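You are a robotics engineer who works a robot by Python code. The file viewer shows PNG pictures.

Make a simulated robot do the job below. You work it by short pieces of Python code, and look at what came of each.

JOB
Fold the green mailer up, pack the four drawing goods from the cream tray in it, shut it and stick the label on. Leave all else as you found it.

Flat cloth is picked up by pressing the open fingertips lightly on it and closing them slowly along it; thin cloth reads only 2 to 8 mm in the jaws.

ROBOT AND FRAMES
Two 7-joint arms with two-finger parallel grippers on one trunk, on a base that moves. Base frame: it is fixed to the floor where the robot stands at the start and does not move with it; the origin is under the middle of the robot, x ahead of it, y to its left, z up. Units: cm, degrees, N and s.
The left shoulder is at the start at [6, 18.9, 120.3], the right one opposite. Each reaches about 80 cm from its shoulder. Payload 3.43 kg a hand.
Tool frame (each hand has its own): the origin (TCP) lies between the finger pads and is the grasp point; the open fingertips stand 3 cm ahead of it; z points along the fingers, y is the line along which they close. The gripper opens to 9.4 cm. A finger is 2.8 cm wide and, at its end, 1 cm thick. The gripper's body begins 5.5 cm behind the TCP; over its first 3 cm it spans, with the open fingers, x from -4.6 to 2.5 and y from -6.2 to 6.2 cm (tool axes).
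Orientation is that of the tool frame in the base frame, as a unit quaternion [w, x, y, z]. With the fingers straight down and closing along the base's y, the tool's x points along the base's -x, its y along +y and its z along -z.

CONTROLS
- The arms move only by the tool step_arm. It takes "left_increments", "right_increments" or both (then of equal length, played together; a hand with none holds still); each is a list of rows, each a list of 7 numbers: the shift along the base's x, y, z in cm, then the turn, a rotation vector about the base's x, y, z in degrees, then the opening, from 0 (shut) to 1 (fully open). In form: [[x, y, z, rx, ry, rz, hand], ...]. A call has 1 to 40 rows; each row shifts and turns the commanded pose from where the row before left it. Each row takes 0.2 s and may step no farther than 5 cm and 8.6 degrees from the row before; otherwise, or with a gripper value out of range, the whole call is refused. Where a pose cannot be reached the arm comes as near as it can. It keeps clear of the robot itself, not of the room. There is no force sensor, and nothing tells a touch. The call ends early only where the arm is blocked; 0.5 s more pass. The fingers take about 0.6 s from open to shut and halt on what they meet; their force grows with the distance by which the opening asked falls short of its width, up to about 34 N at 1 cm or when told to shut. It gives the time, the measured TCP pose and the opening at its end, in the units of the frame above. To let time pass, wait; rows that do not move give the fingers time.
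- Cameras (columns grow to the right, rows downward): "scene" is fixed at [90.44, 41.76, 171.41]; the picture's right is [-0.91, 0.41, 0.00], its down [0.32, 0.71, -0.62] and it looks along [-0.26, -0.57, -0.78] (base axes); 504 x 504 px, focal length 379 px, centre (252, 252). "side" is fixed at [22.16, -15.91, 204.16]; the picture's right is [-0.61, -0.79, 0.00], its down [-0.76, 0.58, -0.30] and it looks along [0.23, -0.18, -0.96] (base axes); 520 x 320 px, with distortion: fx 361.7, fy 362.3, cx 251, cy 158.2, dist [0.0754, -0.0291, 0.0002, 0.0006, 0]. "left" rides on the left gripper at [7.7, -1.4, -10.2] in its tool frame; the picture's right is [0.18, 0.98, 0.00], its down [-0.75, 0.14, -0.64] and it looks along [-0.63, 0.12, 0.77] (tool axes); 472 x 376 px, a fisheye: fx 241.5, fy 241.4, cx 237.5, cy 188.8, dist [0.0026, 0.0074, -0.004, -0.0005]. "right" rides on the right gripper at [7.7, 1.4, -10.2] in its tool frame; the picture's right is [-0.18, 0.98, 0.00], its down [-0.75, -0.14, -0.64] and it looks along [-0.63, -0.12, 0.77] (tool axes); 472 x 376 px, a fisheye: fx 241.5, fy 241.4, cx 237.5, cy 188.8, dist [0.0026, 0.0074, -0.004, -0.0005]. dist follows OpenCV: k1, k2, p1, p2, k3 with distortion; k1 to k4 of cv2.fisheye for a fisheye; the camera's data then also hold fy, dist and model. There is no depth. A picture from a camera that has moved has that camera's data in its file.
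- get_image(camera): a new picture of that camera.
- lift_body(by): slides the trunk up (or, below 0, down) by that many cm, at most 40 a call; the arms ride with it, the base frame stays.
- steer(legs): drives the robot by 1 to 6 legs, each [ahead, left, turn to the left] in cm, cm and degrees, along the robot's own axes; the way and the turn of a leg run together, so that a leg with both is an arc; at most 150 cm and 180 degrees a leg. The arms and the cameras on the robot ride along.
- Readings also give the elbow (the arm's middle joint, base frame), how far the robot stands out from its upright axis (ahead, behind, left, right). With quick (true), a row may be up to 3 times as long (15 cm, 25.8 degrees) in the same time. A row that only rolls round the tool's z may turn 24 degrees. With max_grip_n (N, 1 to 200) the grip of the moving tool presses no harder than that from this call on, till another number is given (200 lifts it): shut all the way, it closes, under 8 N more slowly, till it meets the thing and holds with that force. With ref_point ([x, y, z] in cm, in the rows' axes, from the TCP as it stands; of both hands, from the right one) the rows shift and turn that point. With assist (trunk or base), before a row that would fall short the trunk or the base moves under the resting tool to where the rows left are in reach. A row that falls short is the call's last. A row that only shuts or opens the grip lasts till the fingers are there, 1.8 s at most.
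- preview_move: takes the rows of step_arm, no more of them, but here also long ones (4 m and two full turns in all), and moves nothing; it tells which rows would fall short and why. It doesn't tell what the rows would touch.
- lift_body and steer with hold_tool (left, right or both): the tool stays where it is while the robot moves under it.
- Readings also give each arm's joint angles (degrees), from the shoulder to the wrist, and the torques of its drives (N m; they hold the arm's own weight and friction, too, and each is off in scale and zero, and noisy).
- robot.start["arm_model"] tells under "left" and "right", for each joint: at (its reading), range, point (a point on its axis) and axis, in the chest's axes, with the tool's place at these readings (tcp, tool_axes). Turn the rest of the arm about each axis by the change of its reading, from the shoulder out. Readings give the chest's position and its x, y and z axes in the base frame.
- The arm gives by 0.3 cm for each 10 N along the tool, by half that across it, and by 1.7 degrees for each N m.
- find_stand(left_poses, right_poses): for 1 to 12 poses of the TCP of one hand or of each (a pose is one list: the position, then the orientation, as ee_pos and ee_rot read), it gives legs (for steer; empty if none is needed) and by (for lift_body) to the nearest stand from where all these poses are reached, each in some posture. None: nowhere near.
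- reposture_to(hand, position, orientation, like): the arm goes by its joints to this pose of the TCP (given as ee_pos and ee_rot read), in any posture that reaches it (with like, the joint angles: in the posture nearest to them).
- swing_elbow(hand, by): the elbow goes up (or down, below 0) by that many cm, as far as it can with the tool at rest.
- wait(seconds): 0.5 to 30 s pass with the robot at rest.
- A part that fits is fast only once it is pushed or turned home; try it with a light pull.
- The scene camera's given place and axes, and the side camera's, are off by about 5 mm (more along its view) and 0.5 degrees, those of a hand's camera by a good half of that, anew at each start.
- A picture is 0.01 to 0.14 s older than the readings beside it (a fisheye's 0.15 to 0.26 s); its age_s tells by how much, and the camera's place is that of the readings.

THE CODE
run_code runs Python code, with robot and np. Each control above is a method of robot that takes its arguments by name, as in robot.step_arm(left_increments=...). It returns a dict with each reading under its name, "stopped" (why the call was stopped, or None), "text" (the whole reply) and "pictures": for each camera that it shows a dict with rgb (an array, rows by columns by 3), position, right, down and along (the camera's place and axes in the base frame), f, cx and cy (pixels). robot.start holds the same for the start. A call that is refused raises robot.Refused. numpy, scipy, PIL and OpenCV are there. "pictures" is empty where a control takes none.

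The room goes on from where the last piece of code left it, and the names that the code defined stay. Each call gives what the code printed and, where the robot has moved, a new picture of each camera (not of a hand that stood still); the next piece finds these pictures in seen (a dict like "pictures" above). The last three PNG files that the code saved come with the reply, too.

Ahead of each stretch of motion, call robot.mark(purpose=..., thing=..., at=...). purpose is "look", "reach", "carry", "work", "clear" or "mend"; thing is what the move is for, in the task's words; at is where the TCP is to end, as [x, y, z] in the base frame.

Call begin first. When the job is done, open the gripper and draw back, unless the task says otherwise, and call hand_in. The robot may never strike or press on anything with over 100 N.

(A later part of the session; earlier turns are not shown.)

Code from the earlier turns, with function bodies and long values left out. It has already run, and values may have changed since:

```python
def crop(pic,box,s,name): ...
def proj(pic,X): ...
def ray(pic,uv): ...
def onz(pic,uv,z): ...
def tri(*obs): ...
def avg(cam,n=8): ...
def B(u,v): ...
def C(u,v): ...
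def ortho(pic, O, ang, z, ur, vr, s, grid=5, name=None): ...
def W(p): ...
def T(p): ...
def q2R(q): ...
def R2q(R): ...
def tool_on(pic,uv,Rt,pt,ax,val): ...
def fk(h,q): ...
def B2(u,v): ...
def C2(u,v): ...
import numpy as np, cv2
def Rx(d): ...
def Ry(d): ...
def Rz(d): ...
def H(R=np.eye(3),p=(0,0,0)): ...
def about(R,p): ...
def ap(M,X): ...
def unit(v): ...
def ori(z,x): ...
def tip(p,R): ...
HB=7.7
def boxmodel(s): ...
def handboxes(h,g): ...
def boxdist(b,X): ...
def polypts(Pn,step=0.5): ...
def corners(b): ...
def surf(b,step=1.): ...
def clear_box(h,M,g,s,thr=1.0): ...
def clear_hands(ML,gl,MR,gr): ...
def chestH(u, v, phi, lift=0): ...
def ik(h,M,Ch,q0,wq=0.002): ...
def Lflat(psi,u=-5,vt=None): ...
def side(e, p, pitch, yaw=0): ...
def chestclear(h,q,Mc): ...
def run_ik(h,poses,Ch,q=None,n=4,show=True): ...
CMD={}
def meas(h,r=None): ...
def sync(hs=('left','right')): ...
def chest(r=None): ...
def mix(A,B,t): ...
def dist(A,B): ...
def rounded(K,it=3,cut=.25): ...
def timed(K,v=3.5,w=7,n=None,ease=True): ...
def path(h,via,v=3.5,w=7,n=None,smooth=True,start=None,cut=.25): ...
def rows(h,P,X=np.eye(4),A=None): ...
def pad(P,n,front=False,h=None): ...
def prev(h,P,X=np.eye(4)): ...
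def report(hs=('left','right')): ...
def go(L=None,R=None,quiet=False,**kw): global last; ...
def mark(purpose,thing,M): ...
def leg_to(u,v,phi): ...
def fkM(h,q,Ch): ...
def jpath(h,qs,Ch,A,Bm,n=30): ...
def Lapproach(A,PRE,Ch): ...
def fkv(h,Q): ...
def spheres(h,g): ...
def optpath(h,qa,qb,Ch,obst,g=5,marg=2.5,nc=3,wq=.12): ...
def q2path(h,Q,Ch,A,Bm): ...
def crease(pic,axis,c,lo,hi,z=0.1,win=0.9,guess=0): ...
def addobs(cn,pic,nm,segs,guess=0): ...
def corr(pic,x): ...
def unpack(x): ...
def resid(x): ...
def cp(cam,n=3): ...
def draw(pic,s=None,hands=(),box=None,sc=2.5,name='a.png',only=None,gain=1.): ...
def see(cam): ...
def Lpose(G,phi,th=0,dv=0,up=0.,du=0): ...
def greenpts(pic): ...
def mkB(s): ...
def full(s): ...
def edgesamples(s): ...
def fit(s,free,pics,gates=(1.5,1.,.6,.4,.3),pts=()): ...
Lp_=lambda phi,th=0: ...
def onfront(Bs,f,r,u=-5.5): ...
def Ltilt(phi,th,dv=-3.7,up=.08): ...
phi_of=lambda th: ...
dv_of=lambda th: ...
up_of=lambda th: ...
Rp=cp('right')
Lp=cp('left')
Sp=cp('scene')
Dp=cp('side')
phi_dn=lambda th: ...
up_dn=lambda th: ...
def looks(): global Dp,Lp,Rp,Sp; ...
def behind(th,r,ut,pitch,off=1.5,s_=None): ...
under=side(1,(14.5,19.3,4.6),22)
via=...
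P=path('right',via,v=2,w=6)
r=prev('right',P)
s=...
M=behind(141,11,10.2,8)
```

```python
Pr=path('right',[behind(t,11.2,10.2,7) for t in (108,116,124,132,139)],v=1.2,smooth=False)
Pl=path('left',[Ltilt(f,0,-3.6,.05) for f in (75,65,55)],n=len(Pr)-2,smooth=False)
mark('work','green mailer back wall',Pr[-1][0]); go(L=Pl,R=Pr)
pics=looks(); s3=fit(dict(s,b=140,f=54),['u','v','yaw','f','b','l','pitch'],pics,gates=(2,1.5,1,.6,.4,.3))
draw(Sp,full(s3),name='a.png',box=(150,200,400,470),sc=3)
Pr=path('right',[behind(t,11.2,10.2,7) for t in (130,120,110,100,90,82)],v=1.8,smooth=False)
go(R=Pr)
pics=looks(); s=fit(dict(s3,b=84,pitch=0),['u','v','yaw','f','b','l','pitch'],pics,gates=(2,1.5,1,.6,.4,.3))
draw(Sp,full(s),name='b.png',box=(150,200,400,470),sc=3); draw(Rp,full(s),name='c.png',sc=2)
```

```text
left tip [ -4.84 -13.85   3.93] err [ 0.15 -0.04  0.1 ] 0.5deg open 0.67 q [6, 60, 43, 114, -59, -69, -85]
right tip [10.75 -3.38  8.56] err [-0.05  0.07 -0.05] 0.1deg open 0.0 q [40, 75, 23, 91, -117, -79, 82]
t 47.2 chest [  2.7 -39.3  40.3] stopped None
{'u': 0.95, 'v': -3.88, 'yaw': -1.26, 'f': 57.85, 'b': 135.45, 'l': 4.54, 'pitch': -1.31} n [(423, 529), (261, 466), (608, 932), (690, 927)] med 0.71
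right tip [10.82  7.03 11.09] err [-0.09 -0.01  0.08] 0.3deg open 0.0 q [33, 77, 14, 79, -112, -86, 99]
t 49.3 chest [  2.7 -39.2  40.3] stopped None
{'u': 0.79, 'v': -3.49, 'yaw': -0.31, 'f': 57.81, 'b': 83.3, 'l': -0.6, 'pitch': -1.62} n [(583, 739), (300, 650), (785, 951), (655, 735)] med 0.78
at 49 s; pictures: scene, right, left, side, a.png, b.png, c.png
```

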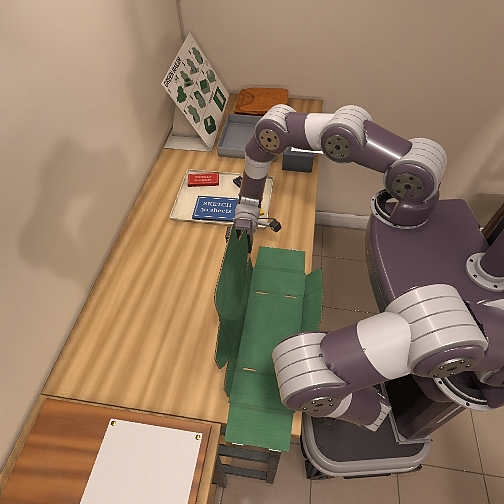

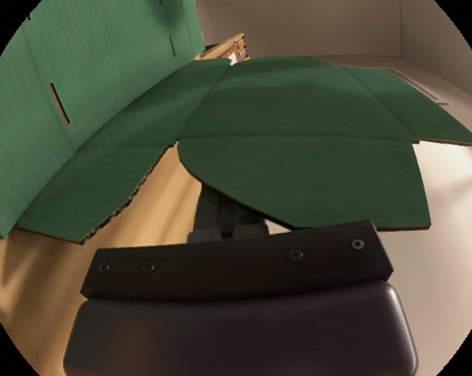

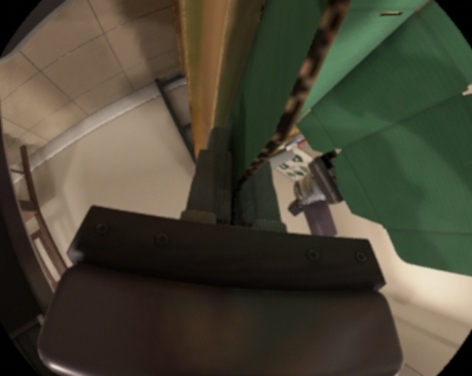

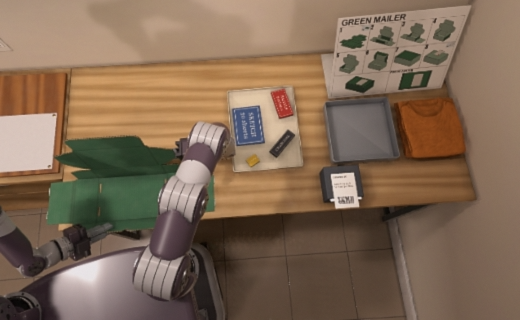

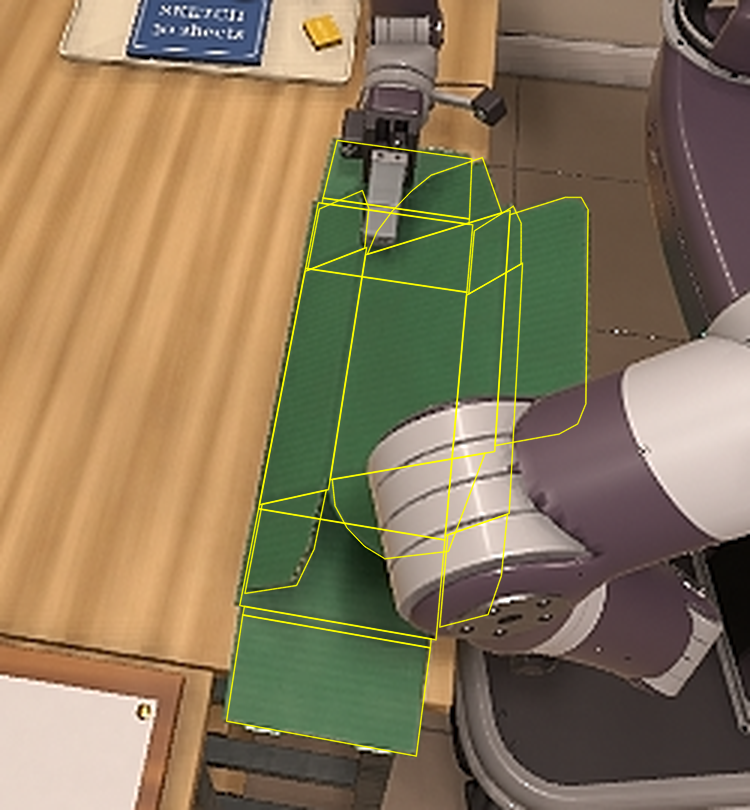

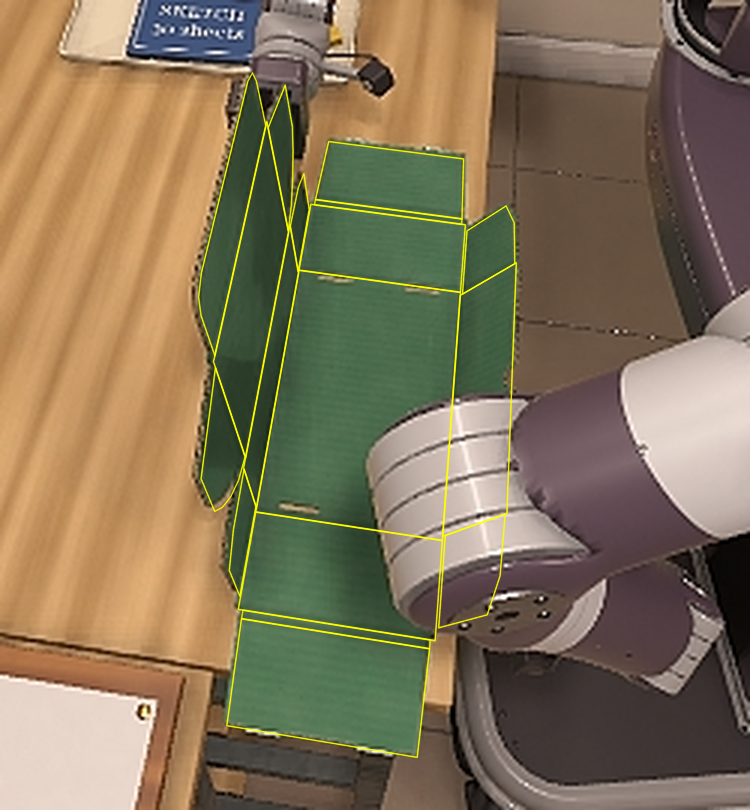

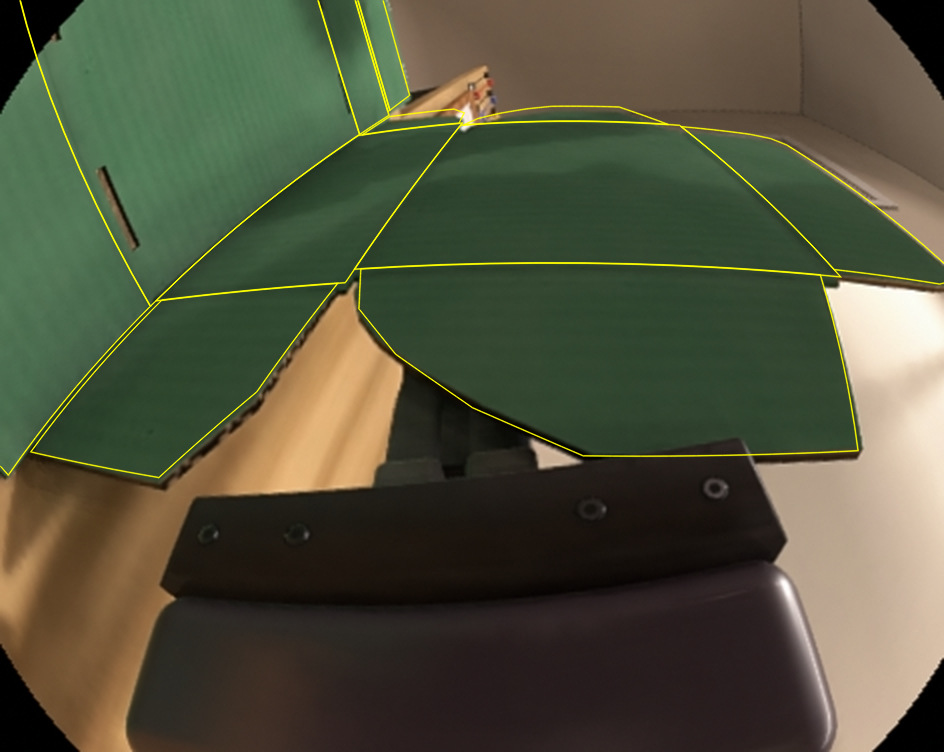

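```python
s.update(pitch=0,u=.7,v=-3.5,yaw=-.4)
Pr=path('right',[behind(t,11.2,10.6,7) for t in (74,66,58)],v=1.3,smooth=False)
mark('clear','green mailer back wall',Pr[-1][0]); go(R=Pr)
pics=looks()
for b0 in (62,75): s4=fit(dict(s,b=b0,f=56,l=0),['u','v','yaw','f','b','l'],pics,gates=(2,1.5,1,.6,.4,.3))
draw(Sp,full(s4),name='b.png',box=(150,200,400,470),sc=3); draw(Rp,full(s4),name='c.png',sc=2)
```

```text
right tip [11.23 11.18  8.86] err [-0.17 -0.07  0.04] 0.1deg open 0.0 q [32, 87, 9, 66, -111, -89, 107]
t 50.7 chest [  2.6 -39.2  40.3] stopped None
{'u': 0.77, 'v': -3.59, 'yaw': 0.21, 'f': 55.83, 'b': 63.66, 'l': -0.55} n [(608, 788), (353, 695), (567, 722), (600, 683)] med 0.9
{'u': 0.76, 'v': -3.65, 'yaw': 0.16, 'f': 56.04, 'b': 62.05, 'l': 4.82} n [(443, 788), (253, 695), (529, 722), (573, 683)] med 0.81
at 51 s; pictures: scene, right, side, b.png, c.png
```

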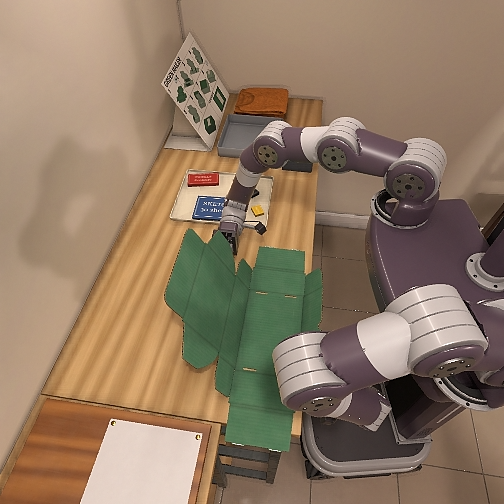

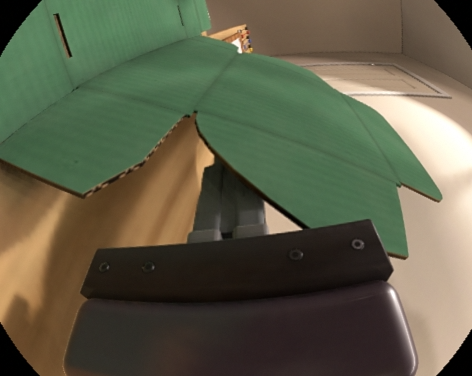

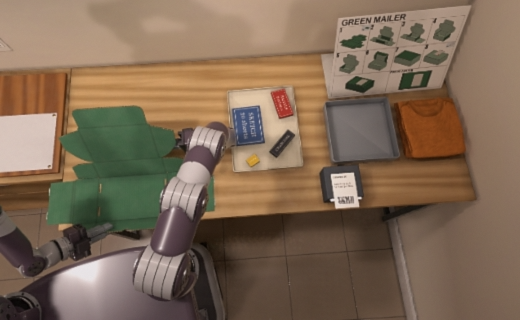

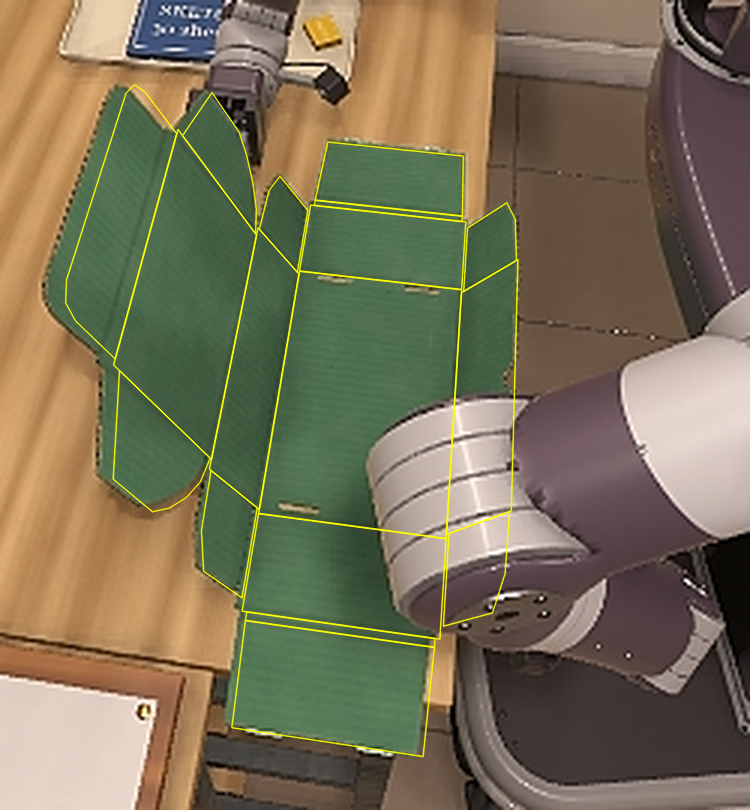

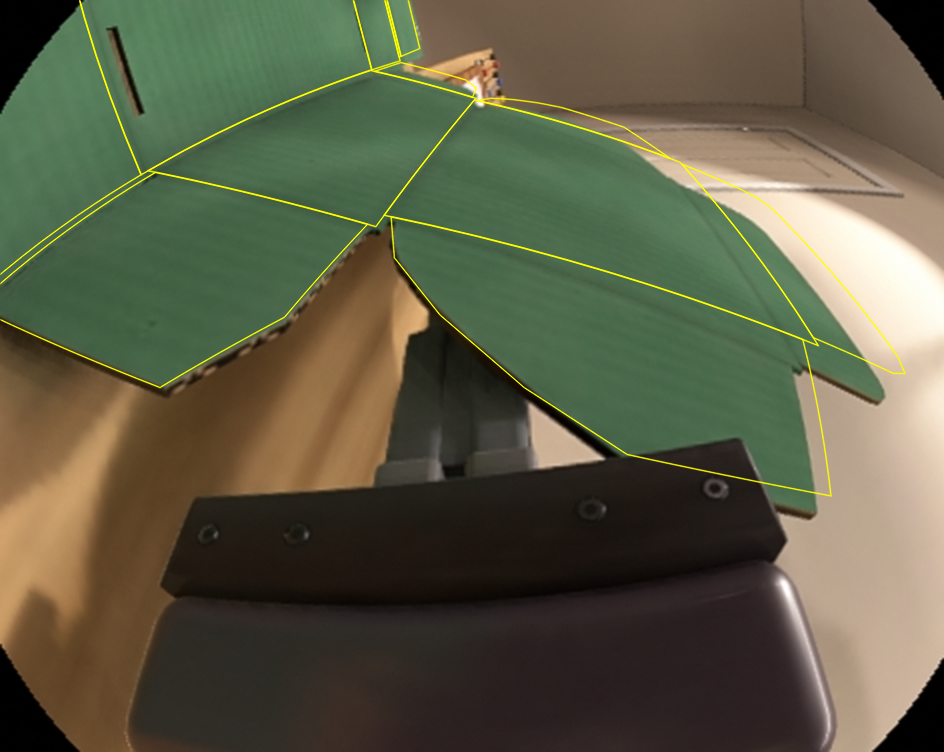

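```python
s.update(u=.75,v=-3.55,yaw=0.,b=45,l=0,f=56)
def sideup(e,p,pitch,yaw=0,roll=0):   # from side e, camera up, jaws closing along v
    c,s_=np.cos(np.radians(pitch)),np.sin(np.radians(pitch))
    return tip(p,Rz(-e*yaw)@ori((-e*c,0,-s_),(0,0,1))@Rz(roll))
Bx=mkB(s)
A1=Bx@side(1,(14,HB+9.2,8.6),10); A2=Bx@sideup(1,(19.5,HB+9,6.5),20,roll=0); A3=Bx@sideup(1,(20.5,HB+7.2,2.6),26)
A2=tip(ap(A2,(0,0,3)),mix(A1,A2,.6)[:3,:3])
P=path('right',[A1,A2,A3],v=2.5,w=8)
for M,g in P: print(ap(M,(0,0,3)).round(1),clear_box('right',M,0,full(s),.8))
nxt=[Bx@sideup(1,(15.5,HB+7,2.4),26),Bx@sideup(1,(15.3,HB+1.2,3.8),18),Bx@sideup(1,(12,HB+1.2,4.7),8),Bx@sideup(1,(7,HB,4.8),5)]
r=prev('right',P+[(M,0.) for M in nxt])
if 'every row' in r['text']:
    mark('reach','green mailer back right ear',P[-1][0]); go(R=P)
    pics=looks()
    s=fit(dict(s,b=47),['u','v','yaw','f','b','l'],pics,gates=(3,2,1.5,1,.6,.4,.3))
    draw(Sp,full(s),name='b.png',box=(130,200,380,470),sc=3); draw(Rp,full(s),name='c.png',sc=2)
```

```text
[12.4 11.9  8.8] [('f+', 'wR', -0.2), ('f-', 'wR', -0.5), ('F+', 'wR', 0.0), ('F-', 'wR', -0.7)]
[14.5 12.9  8.6] [('f+', 'wR', -0.5), ('f-', 'wR', -0.5), ('F+', 'wR', -0.6), ('F-', 'wR', -0.0)]
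[15.7 13.1  8.3] [('f+', 'wR', -0.5), ('f-', 'wR', -0.4), ('F+', 'wR', 0.2)]
[16.6 13.2  8. ] [('f+', 'wR', -0.5), ('f-', 'wR', -0.1)]
[17.4 13.2  7.7] [('f+', 'wR', -0.1), ('f-', 'wR', 0.5)]
[18.2 13.2  7.4] [('f+', 'wR', 0.5)]
[18.9 13.1  7. ] []
[19.5 13.   6.6] []
[20.  12.8  6. ] []
[20.4 12.5  5.4] []
[20.7 12.2  4.7] []
[20.9 11.9  3.9] []
[21.1 11.5  3.1] []
[21.2 11.3  2.7] []
right 18 right hand would fall short: row 10, 11, 12, 13, 14, 15, 16, 17, 18 (row 10: joint 7 at its end (1 is at the shoulder); short by 0.5 cm and 5.0 degrees; another posture of the arm reaches the last pose; with assist the robot looks for a place from which the rows are in reach)
at 51 s; pictures: scene, side
```

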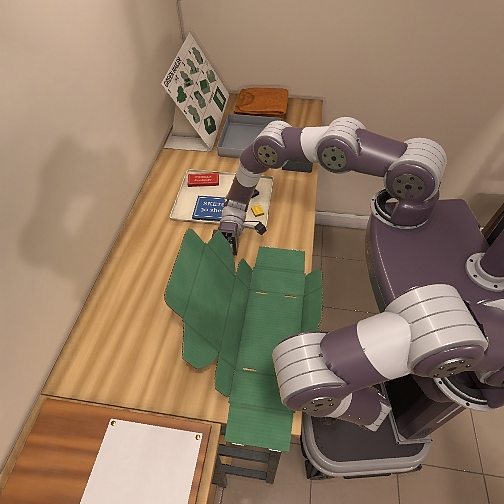

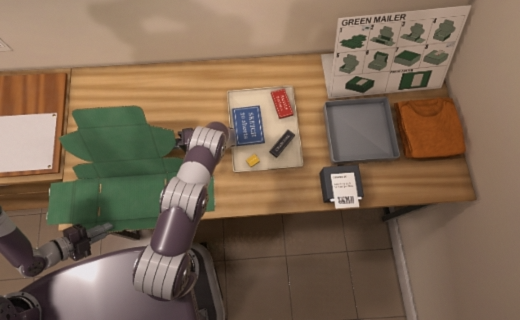

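```python
Ch=chest()
poses=[('A3',A3)]+[(i,M) for i,M in enumerate(nxt)]
run_ik('right',poses,Ch,q=[32,87,9,66,-111,-89,-150],n=2)
def rollpath(keys,n=40):
    # keys: (tip point in table frame, pitch, roll from camera-towards-robot)
    Kk=np.array([[*k[0],k[1],k[2]] for k in keys],float); 
    from scipy.interpolate import PchipInterpolator
    f=PchipInterpolator(np.linspace(0,1,len(Kk)),Kk)
    return [side(1,x[:3],x[3])@H(Rz(x[4])) for x in f(np.linspace(0,1,n))]
print((side(1,(0,0,0),0)@H(Rz(-270)))[:3,0])
c0=ap(CMD['right'],(0,0,3))
Ms=rollpath([(c0,7,0),((17.5,12,8.8),14,-8),((21,11.5,8.5),24,-60),((21.5,11,7),26,-130),((21.5,11,5),26,-200),((21.3,11.2,2.7),26,-270)])
P=timed([(M,0.) for M in Ms],3,8.5); print(len(P))
print([clear_box('right',M,0,full(s),1.) for M,g in P[4::2]])
r=prev('right',P[1::2]+[P[-1]]+[(M,0.) for M in nxt])
```

```text
right A3 0.0 17.7 [40, 89, 6, 58, -126, -79, -156]
   right 0 0.0 17.8 [35, 86, 9, 64, -121, -74, -160]
   right 1 0.0 17.9 [39, 82, 14, 72, -120, -77, -170]
   right 2 0.0 16.2 [36, 86, 17, 66, -116, -86, -171]
   right 3 0.0 12.9 [30, 77, 41, 52, -109, -88, -171]
[0.00000000e+00 2.22044605e-16 1.00000000e+00]
35
[[], [], [], [], [], [], [], [], [], [], [], [], [], [], [], []]
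right 22 every row is in reach
at 51 s; pictures: scene, side
```

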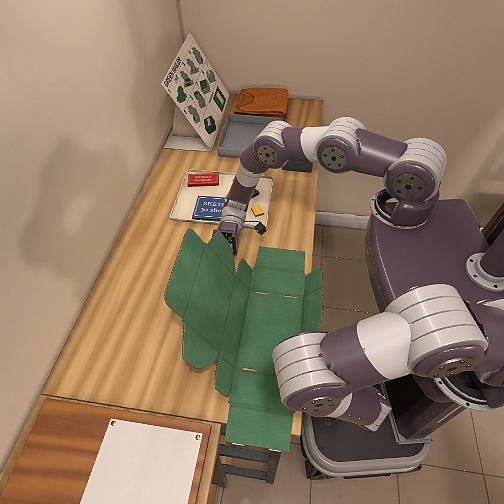

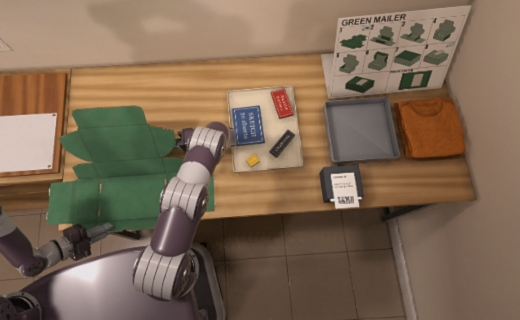

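```python
mark('reach','green mailer back right ear',P[-1][0]); go(R=P)
pics=looks()
for b0 in (45,55):
    s4=fit(dict(s,b=b0),['u','v','yaw','f','b','l'],pics,gates=(3,2,1.5,1,.6,.4,.3))
draw(Sp,full(s4),name='b.png',box=(130,200,380,470),sc=3); draw(Rp,full(s4),name='c.png',sc=2)
```

```text
right tip [21.41 11.3   2.85] err [0.12 0.11 0.14] 0.1deg open 0.0 q [41, 81, 26, 43, -127, -81, -153]
t 58.2 chest [  2.7 -39.4  40.1] stopped None
{'u': 0.75, 'v': -3.53, 'yaw': -0.21, 'f': 55.07, 'b': 54.88, 'l': 1.6} n [(657, 823), (368, 688), (627, 682), (606, 704)] med 0.79
{'u': 0.75, 'v': -3.53, 'yaw': -0.21, 'f': 55.06, 'b': 54.88, 'l': 1.6} n [(657, 823), (368, 688), (627, 682), (607, 704)] med 0.8
at 58 s; pictures: scene, right, side, b.png, c.png
```

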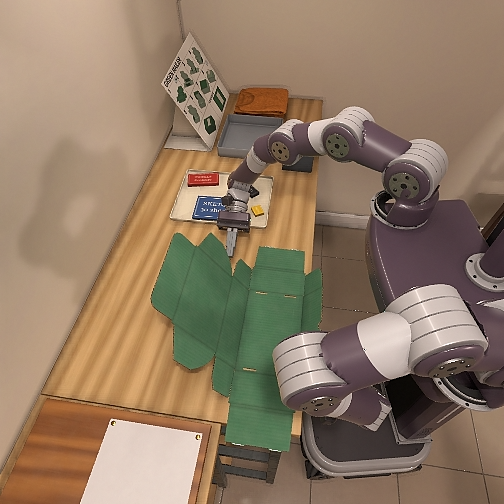

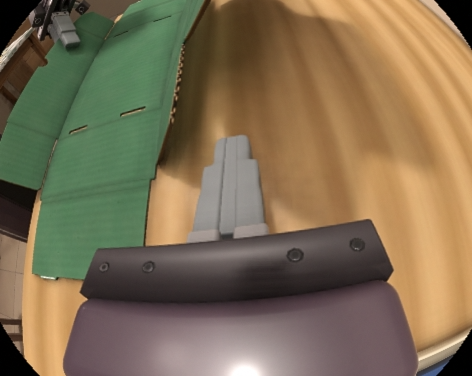

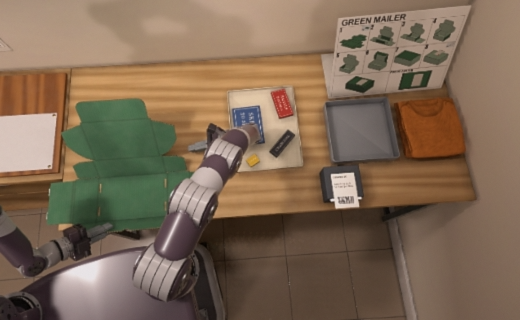

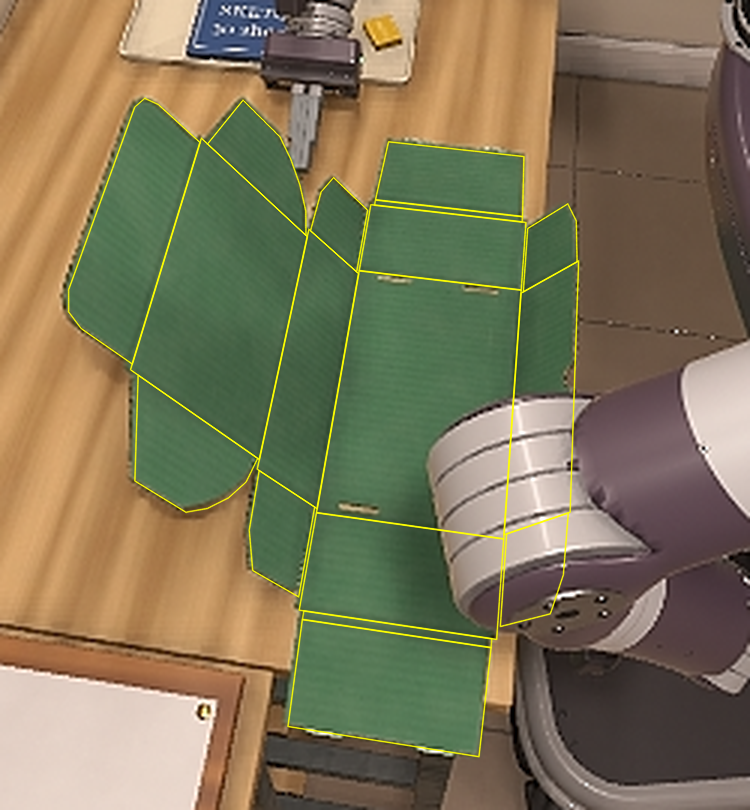

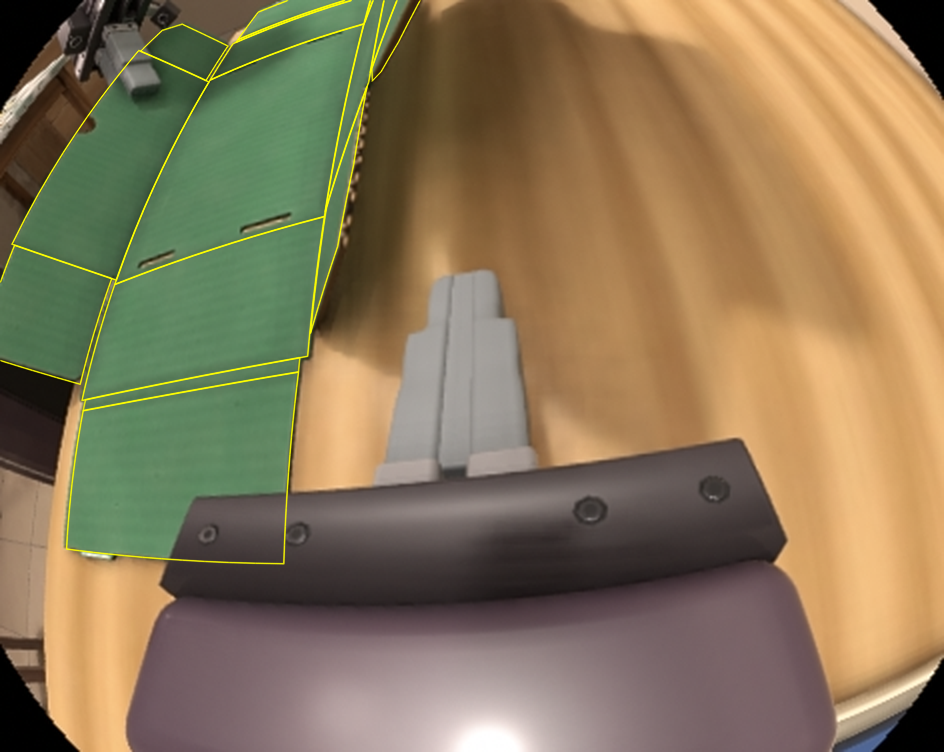

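```python
s=s4; s.update(l=0,b=56); Bx=mkB(s)@H(p=(0,0,-.12))
def earB(u,nB,w,p,g): return (Bx@sideup(1,(u,HB+nB+g/2,w),p),g/9.4)
via=[earB(15.6,5.8,2.7,26,0),earB(15.4,2.8,3.4,21,.5),earB(15.3,.6,4.0,16,2),earB(15.0,-1.2,4.4,12,4),earB(14.0,-2.4,4.6,10,6),earB(12.9,-3.0,4.7,8,7)]
P=path('right',via,v=1.3,w=5)
for M,g in P[::2]: print(ap(M,(0,0,3)).round(1),round(g*9.4,1),[c for c in clear_box('right',M,g*9.4,full({**s,'b':85}),.7) if c[1]!='ebR'])
r=prev('right',P)
if 'every row' in r['text']:
    mark('work','green mailer back right ear',P[-1][0]); go(R=P); report(('left',))
    pics=looks()
    s4=fit(dict(s,b=88,ebR=68),['u','v','yaw','f','b','l','ebR'],pics,gates=(3,2,1.5,1,.6,.4,.3))
    draw(Sp,full(s4),name='b.png',box=(150,200,380,470),sc=3); draw(Rp,full(s4),name='c.png',sc=2)
```

```text
[20.7 11.   2.7] 0.0 []
[18.4 10.4  2.7] 0.0 []
[16.5  9.1  2.9] 0.1 []
[16.2  6.8  3.5] 0.9 []
[15.5  4.8  4.5] 4.6 []
[13.7  4.5  4.7] 7.0 []
right 11 every row is in reach
right tip [13.6   4.63  4.76] err [-0.08  0.09  0.05] 0.2deg open 6.98 q [38, 78, 37, 52, -117, -88, -168]
t 60.9 chest [  2.6 -39.4  40.1] stopped None
left tip [ -4.87 -13.82   3.91] err [ 0.14 -0.02  0.09] 0.4deg open 0.68 q [6, 60, 43, 115, -58, -69, -85]
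t 60.9 chest [  2.6 -39.4  40.1] stopped None
{'u': 0.77, 'v': -3.94, 'yaw': -0.58, 'f': 56.01, 'b': 88.9, 'l': 6.64, 'ebR': 78.6} n [(384, 595), (235, 555), (725, 860), (588, 867)] med 0.7
at 61 s; pictures: scene, right, side, b.png, c.png
```

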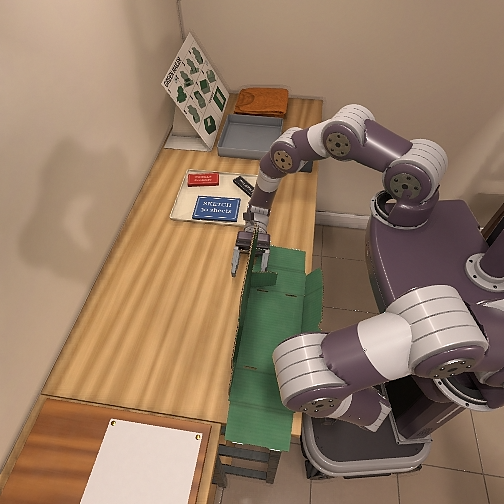

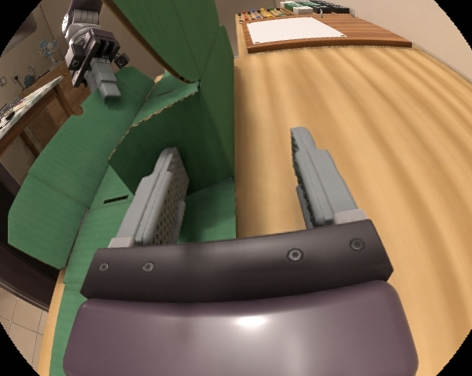

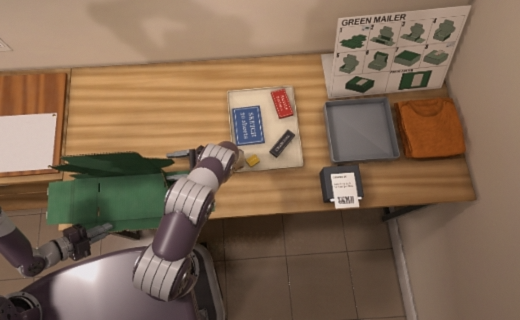

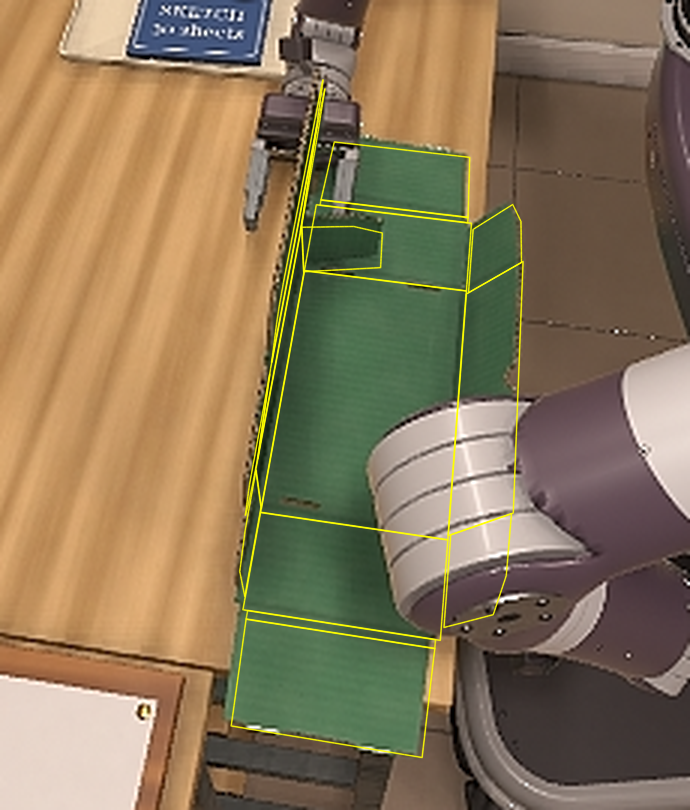

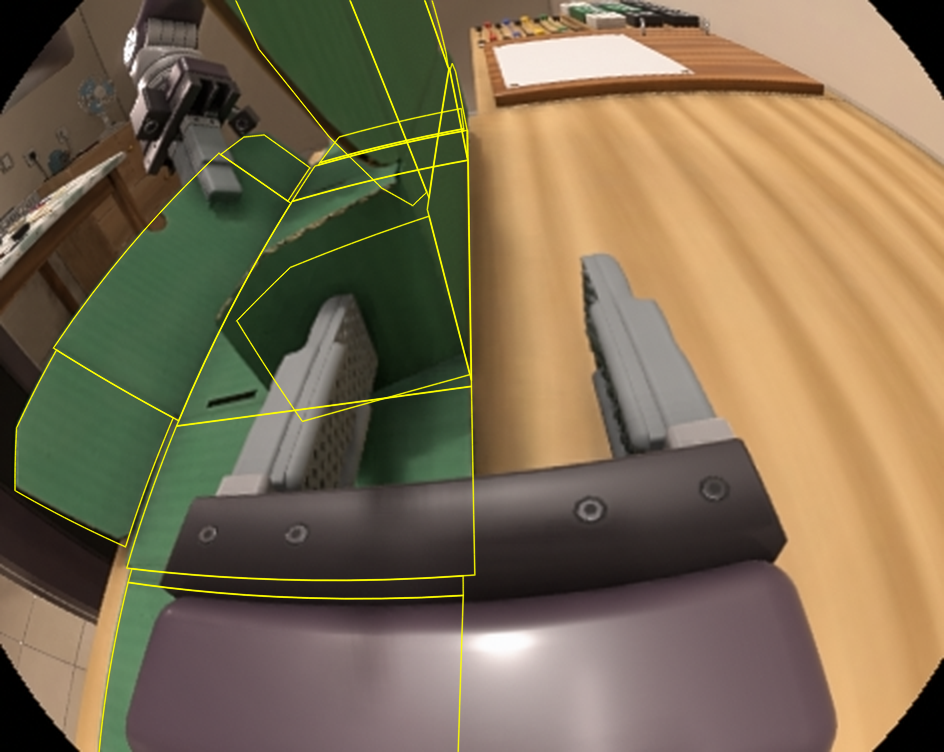

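```python
pts=[(Rp,'ebR',4,np.array([395,181])/2),(Rp,'ebR',2,np.array([218,320])/2),(Rp,'ebR',0,np.array([468,354])/2),(Rp,'back',2,np.array([398,166])/2)]
s4=fit(dict(s,b=85,ebR=78,w=1.2,pitch=-5),['u','v','w','yaw','pitch','roll','f','b','ebR'],pics,gates=(2,1.5,1,.6,.4,.3),pts=pts)
draw(Lp,full(s4),name='b.png',box=(150,0,472,300),sc=2.5); draw(Rp,full(s4),name='c.png',sc=2)
```

```text
{'u': 0.84, 'v': -3.79, 'w': 1.11, 'yaw': -0.61, 'pitch': -5.17, 'roll': 0.57, 'f': 62.61, 'b': 88.99, 'ebR': 73.21} n [(466, 595), (260, 555), (818, 860), (756, 867)] med 0.71
at 61 s; pictures: b.png, c.png
```

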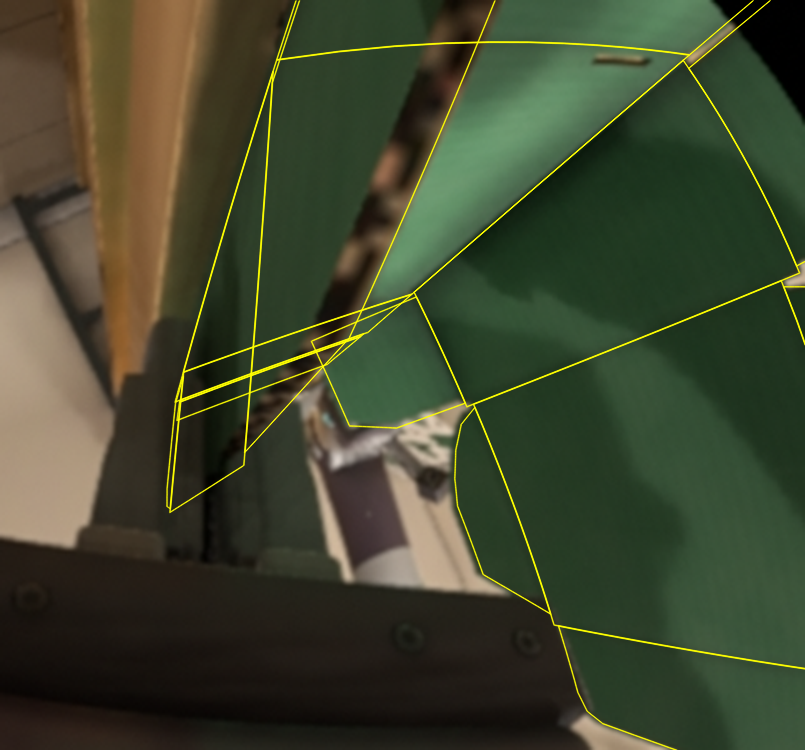

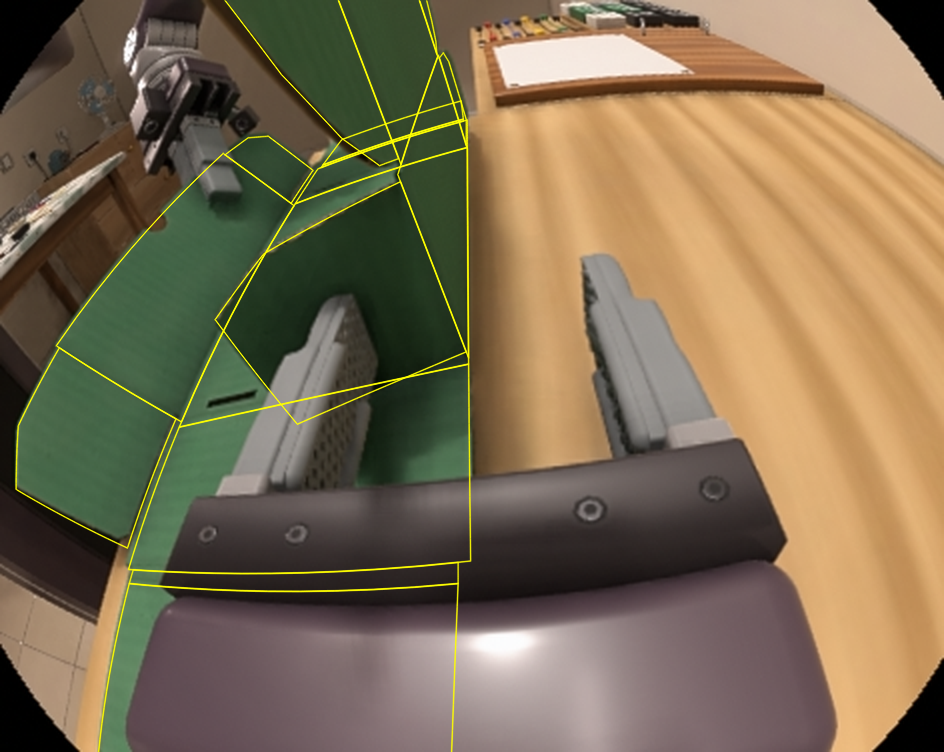

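```python
Pl=path('left',[Ltilt(f,0,-3.65,.03) for f in (65,75,86)],v=2,w=6,smooth=False)
via=[earB(11.5,-3.2,4.6,7,7),earB(9,-3.2,4.7,5.5,6.8),earB(7.3,-3.1,4.75,5,6.6)]
Pr=path('right',via,v=1.2); Pr=pad(Pr,len(Pr)+4,True,'right')
a_=prev('right',Pr)
mark('work','green mailer back right ear',Pr[-1][0]); go(L=Pl,R=Pr)
pics=looks()
s4=fit(dict(s,b=82,ebR=140,f=84),['u','v','w','yaw','pitch','f','b','ebR'],pics,gates=(2,1.5,1,.6,.4,.3))
draw(Lp,full(s4),name='b.png',box=(150,0,472,300),sc=2.5); draw(Rp,full(s4),name='c.png',sc=2)
```

```text
right 10 every row is in reach
left tip [ -5.03 -11.6    4.85] err [-0.01 -0.02  0.24] 0.8deg open 0.67 q [-2, 57, 22, 118, -78, -46, -31]
right tip [7.98 4.34 4.67] err [-0.1   0.08 -0.07] 0.3deg open 6.65 q [30, 78, 40, 53, -109, -88, -171]
t 64.0 chest [  2.6 -39.3  40.1] stopped None
{'u': 0.75, 'v': -3.52, 'w': 0.08, 'yaw': -0.14, 'pitch': -0.54, 'f': 86.8, 'b': 75.05, 'ebR': 142.05} n [(316, 678), (178, 629), (513, 867), (763, 1065)] med 0.69
at 64 s; pictures: scene, right, left, side, b.png, c.png
```

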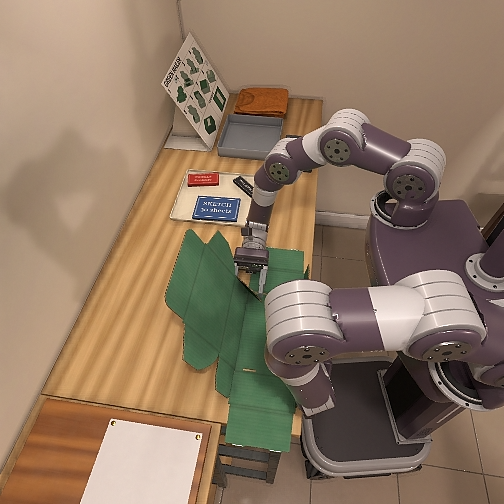

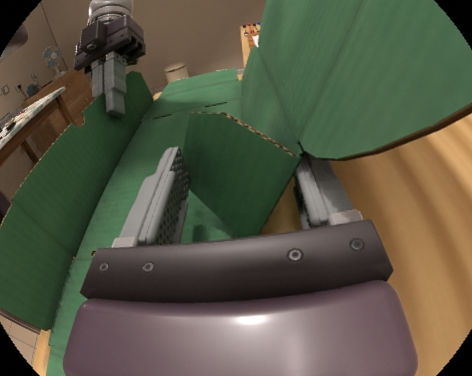

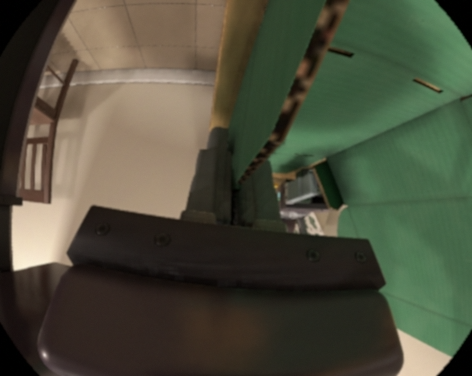

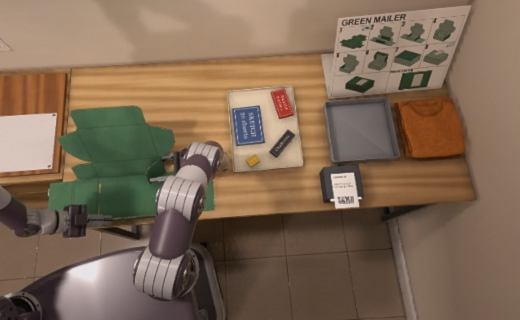

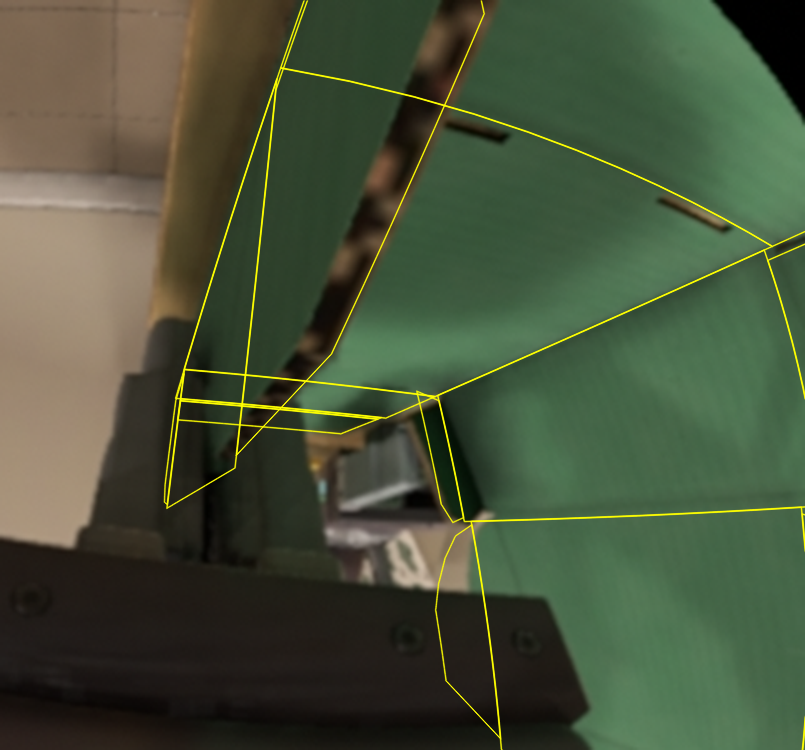

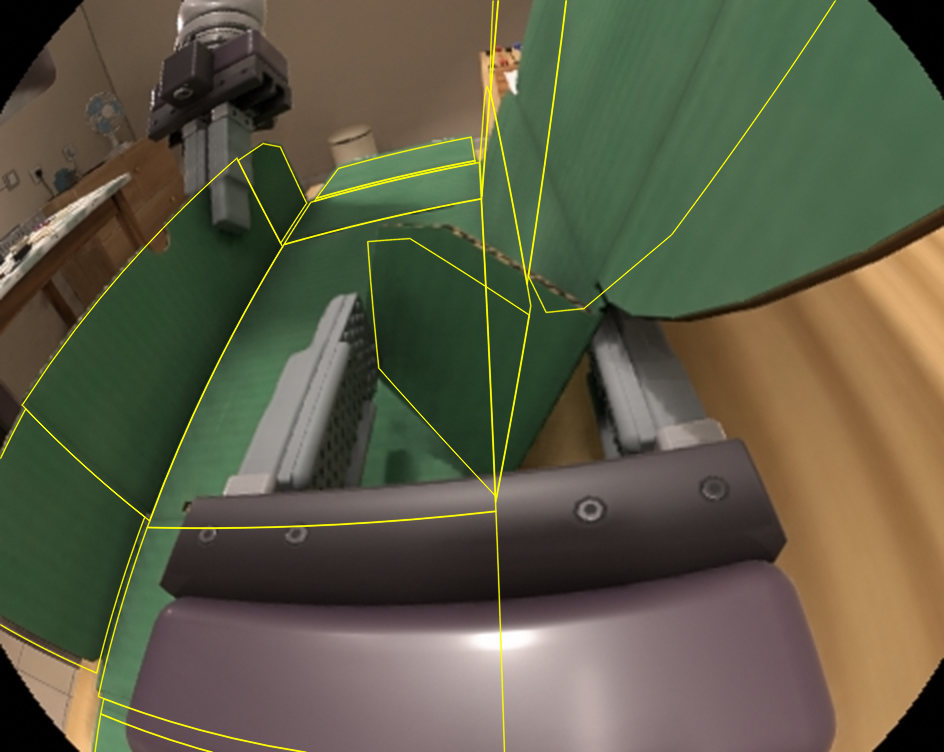

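```python
Bx=H(Rz(-.1),(.75,-3.52,0))
def holdB(b,du=7.2): return Bx@about(Rx(b-90),(0,HB,.1))@sideup(1,(du,HB-.12,4.75),5)
Hd=holdB(88)
P=path('right',[(Hd,.08)],n=9)+[(Hd,0.),(Hd,0.)]
mark('work','green mailer back right ear',Hd); go(R=P); report(('left',))
pics=looks()
s=fit(dict(s,b=88,ebR=175,f=85),['u','v','w','yaw','pitch','f','b','l'],pics,gates=(2,1.5,1,.6,.4,.3))
draw(Lp,full(s),name='b.png',box=(150,0,472,300),sc=2.5); draw(Rp,full(s),name='c.png',sc=2)
```

```text
right tip [7.84 4.15 4.79] err [-0.13  0.1   0.05] 1.6deg open 0.87 q [30, 78, 39, 53, -111, -88, -168]
t 66.7 chest [  2.6 -39.4  40.1] stopped None
left tip [ -5.12 -11.51   4.74] err [-0.12  0.07  0.12] 0.6deg open 0.67 q [-1, 57, 22, 118, -79, -46, -31]
t 66.7 chest [  2.6 -39.4  40.1] stopped None
{'u': 0.56, 'v': -3.76, 'w': 0.04, 'yaw': -0.37, 'pitch': -0.29, 'f': 86.53, 'b': 85.7, 'l': 2.84} n [(421, 611), (251, 571), (611, 681), (771, 1140)] med 0.75
at 67 s; pictures: scene, right, side, b.png, c.png
```

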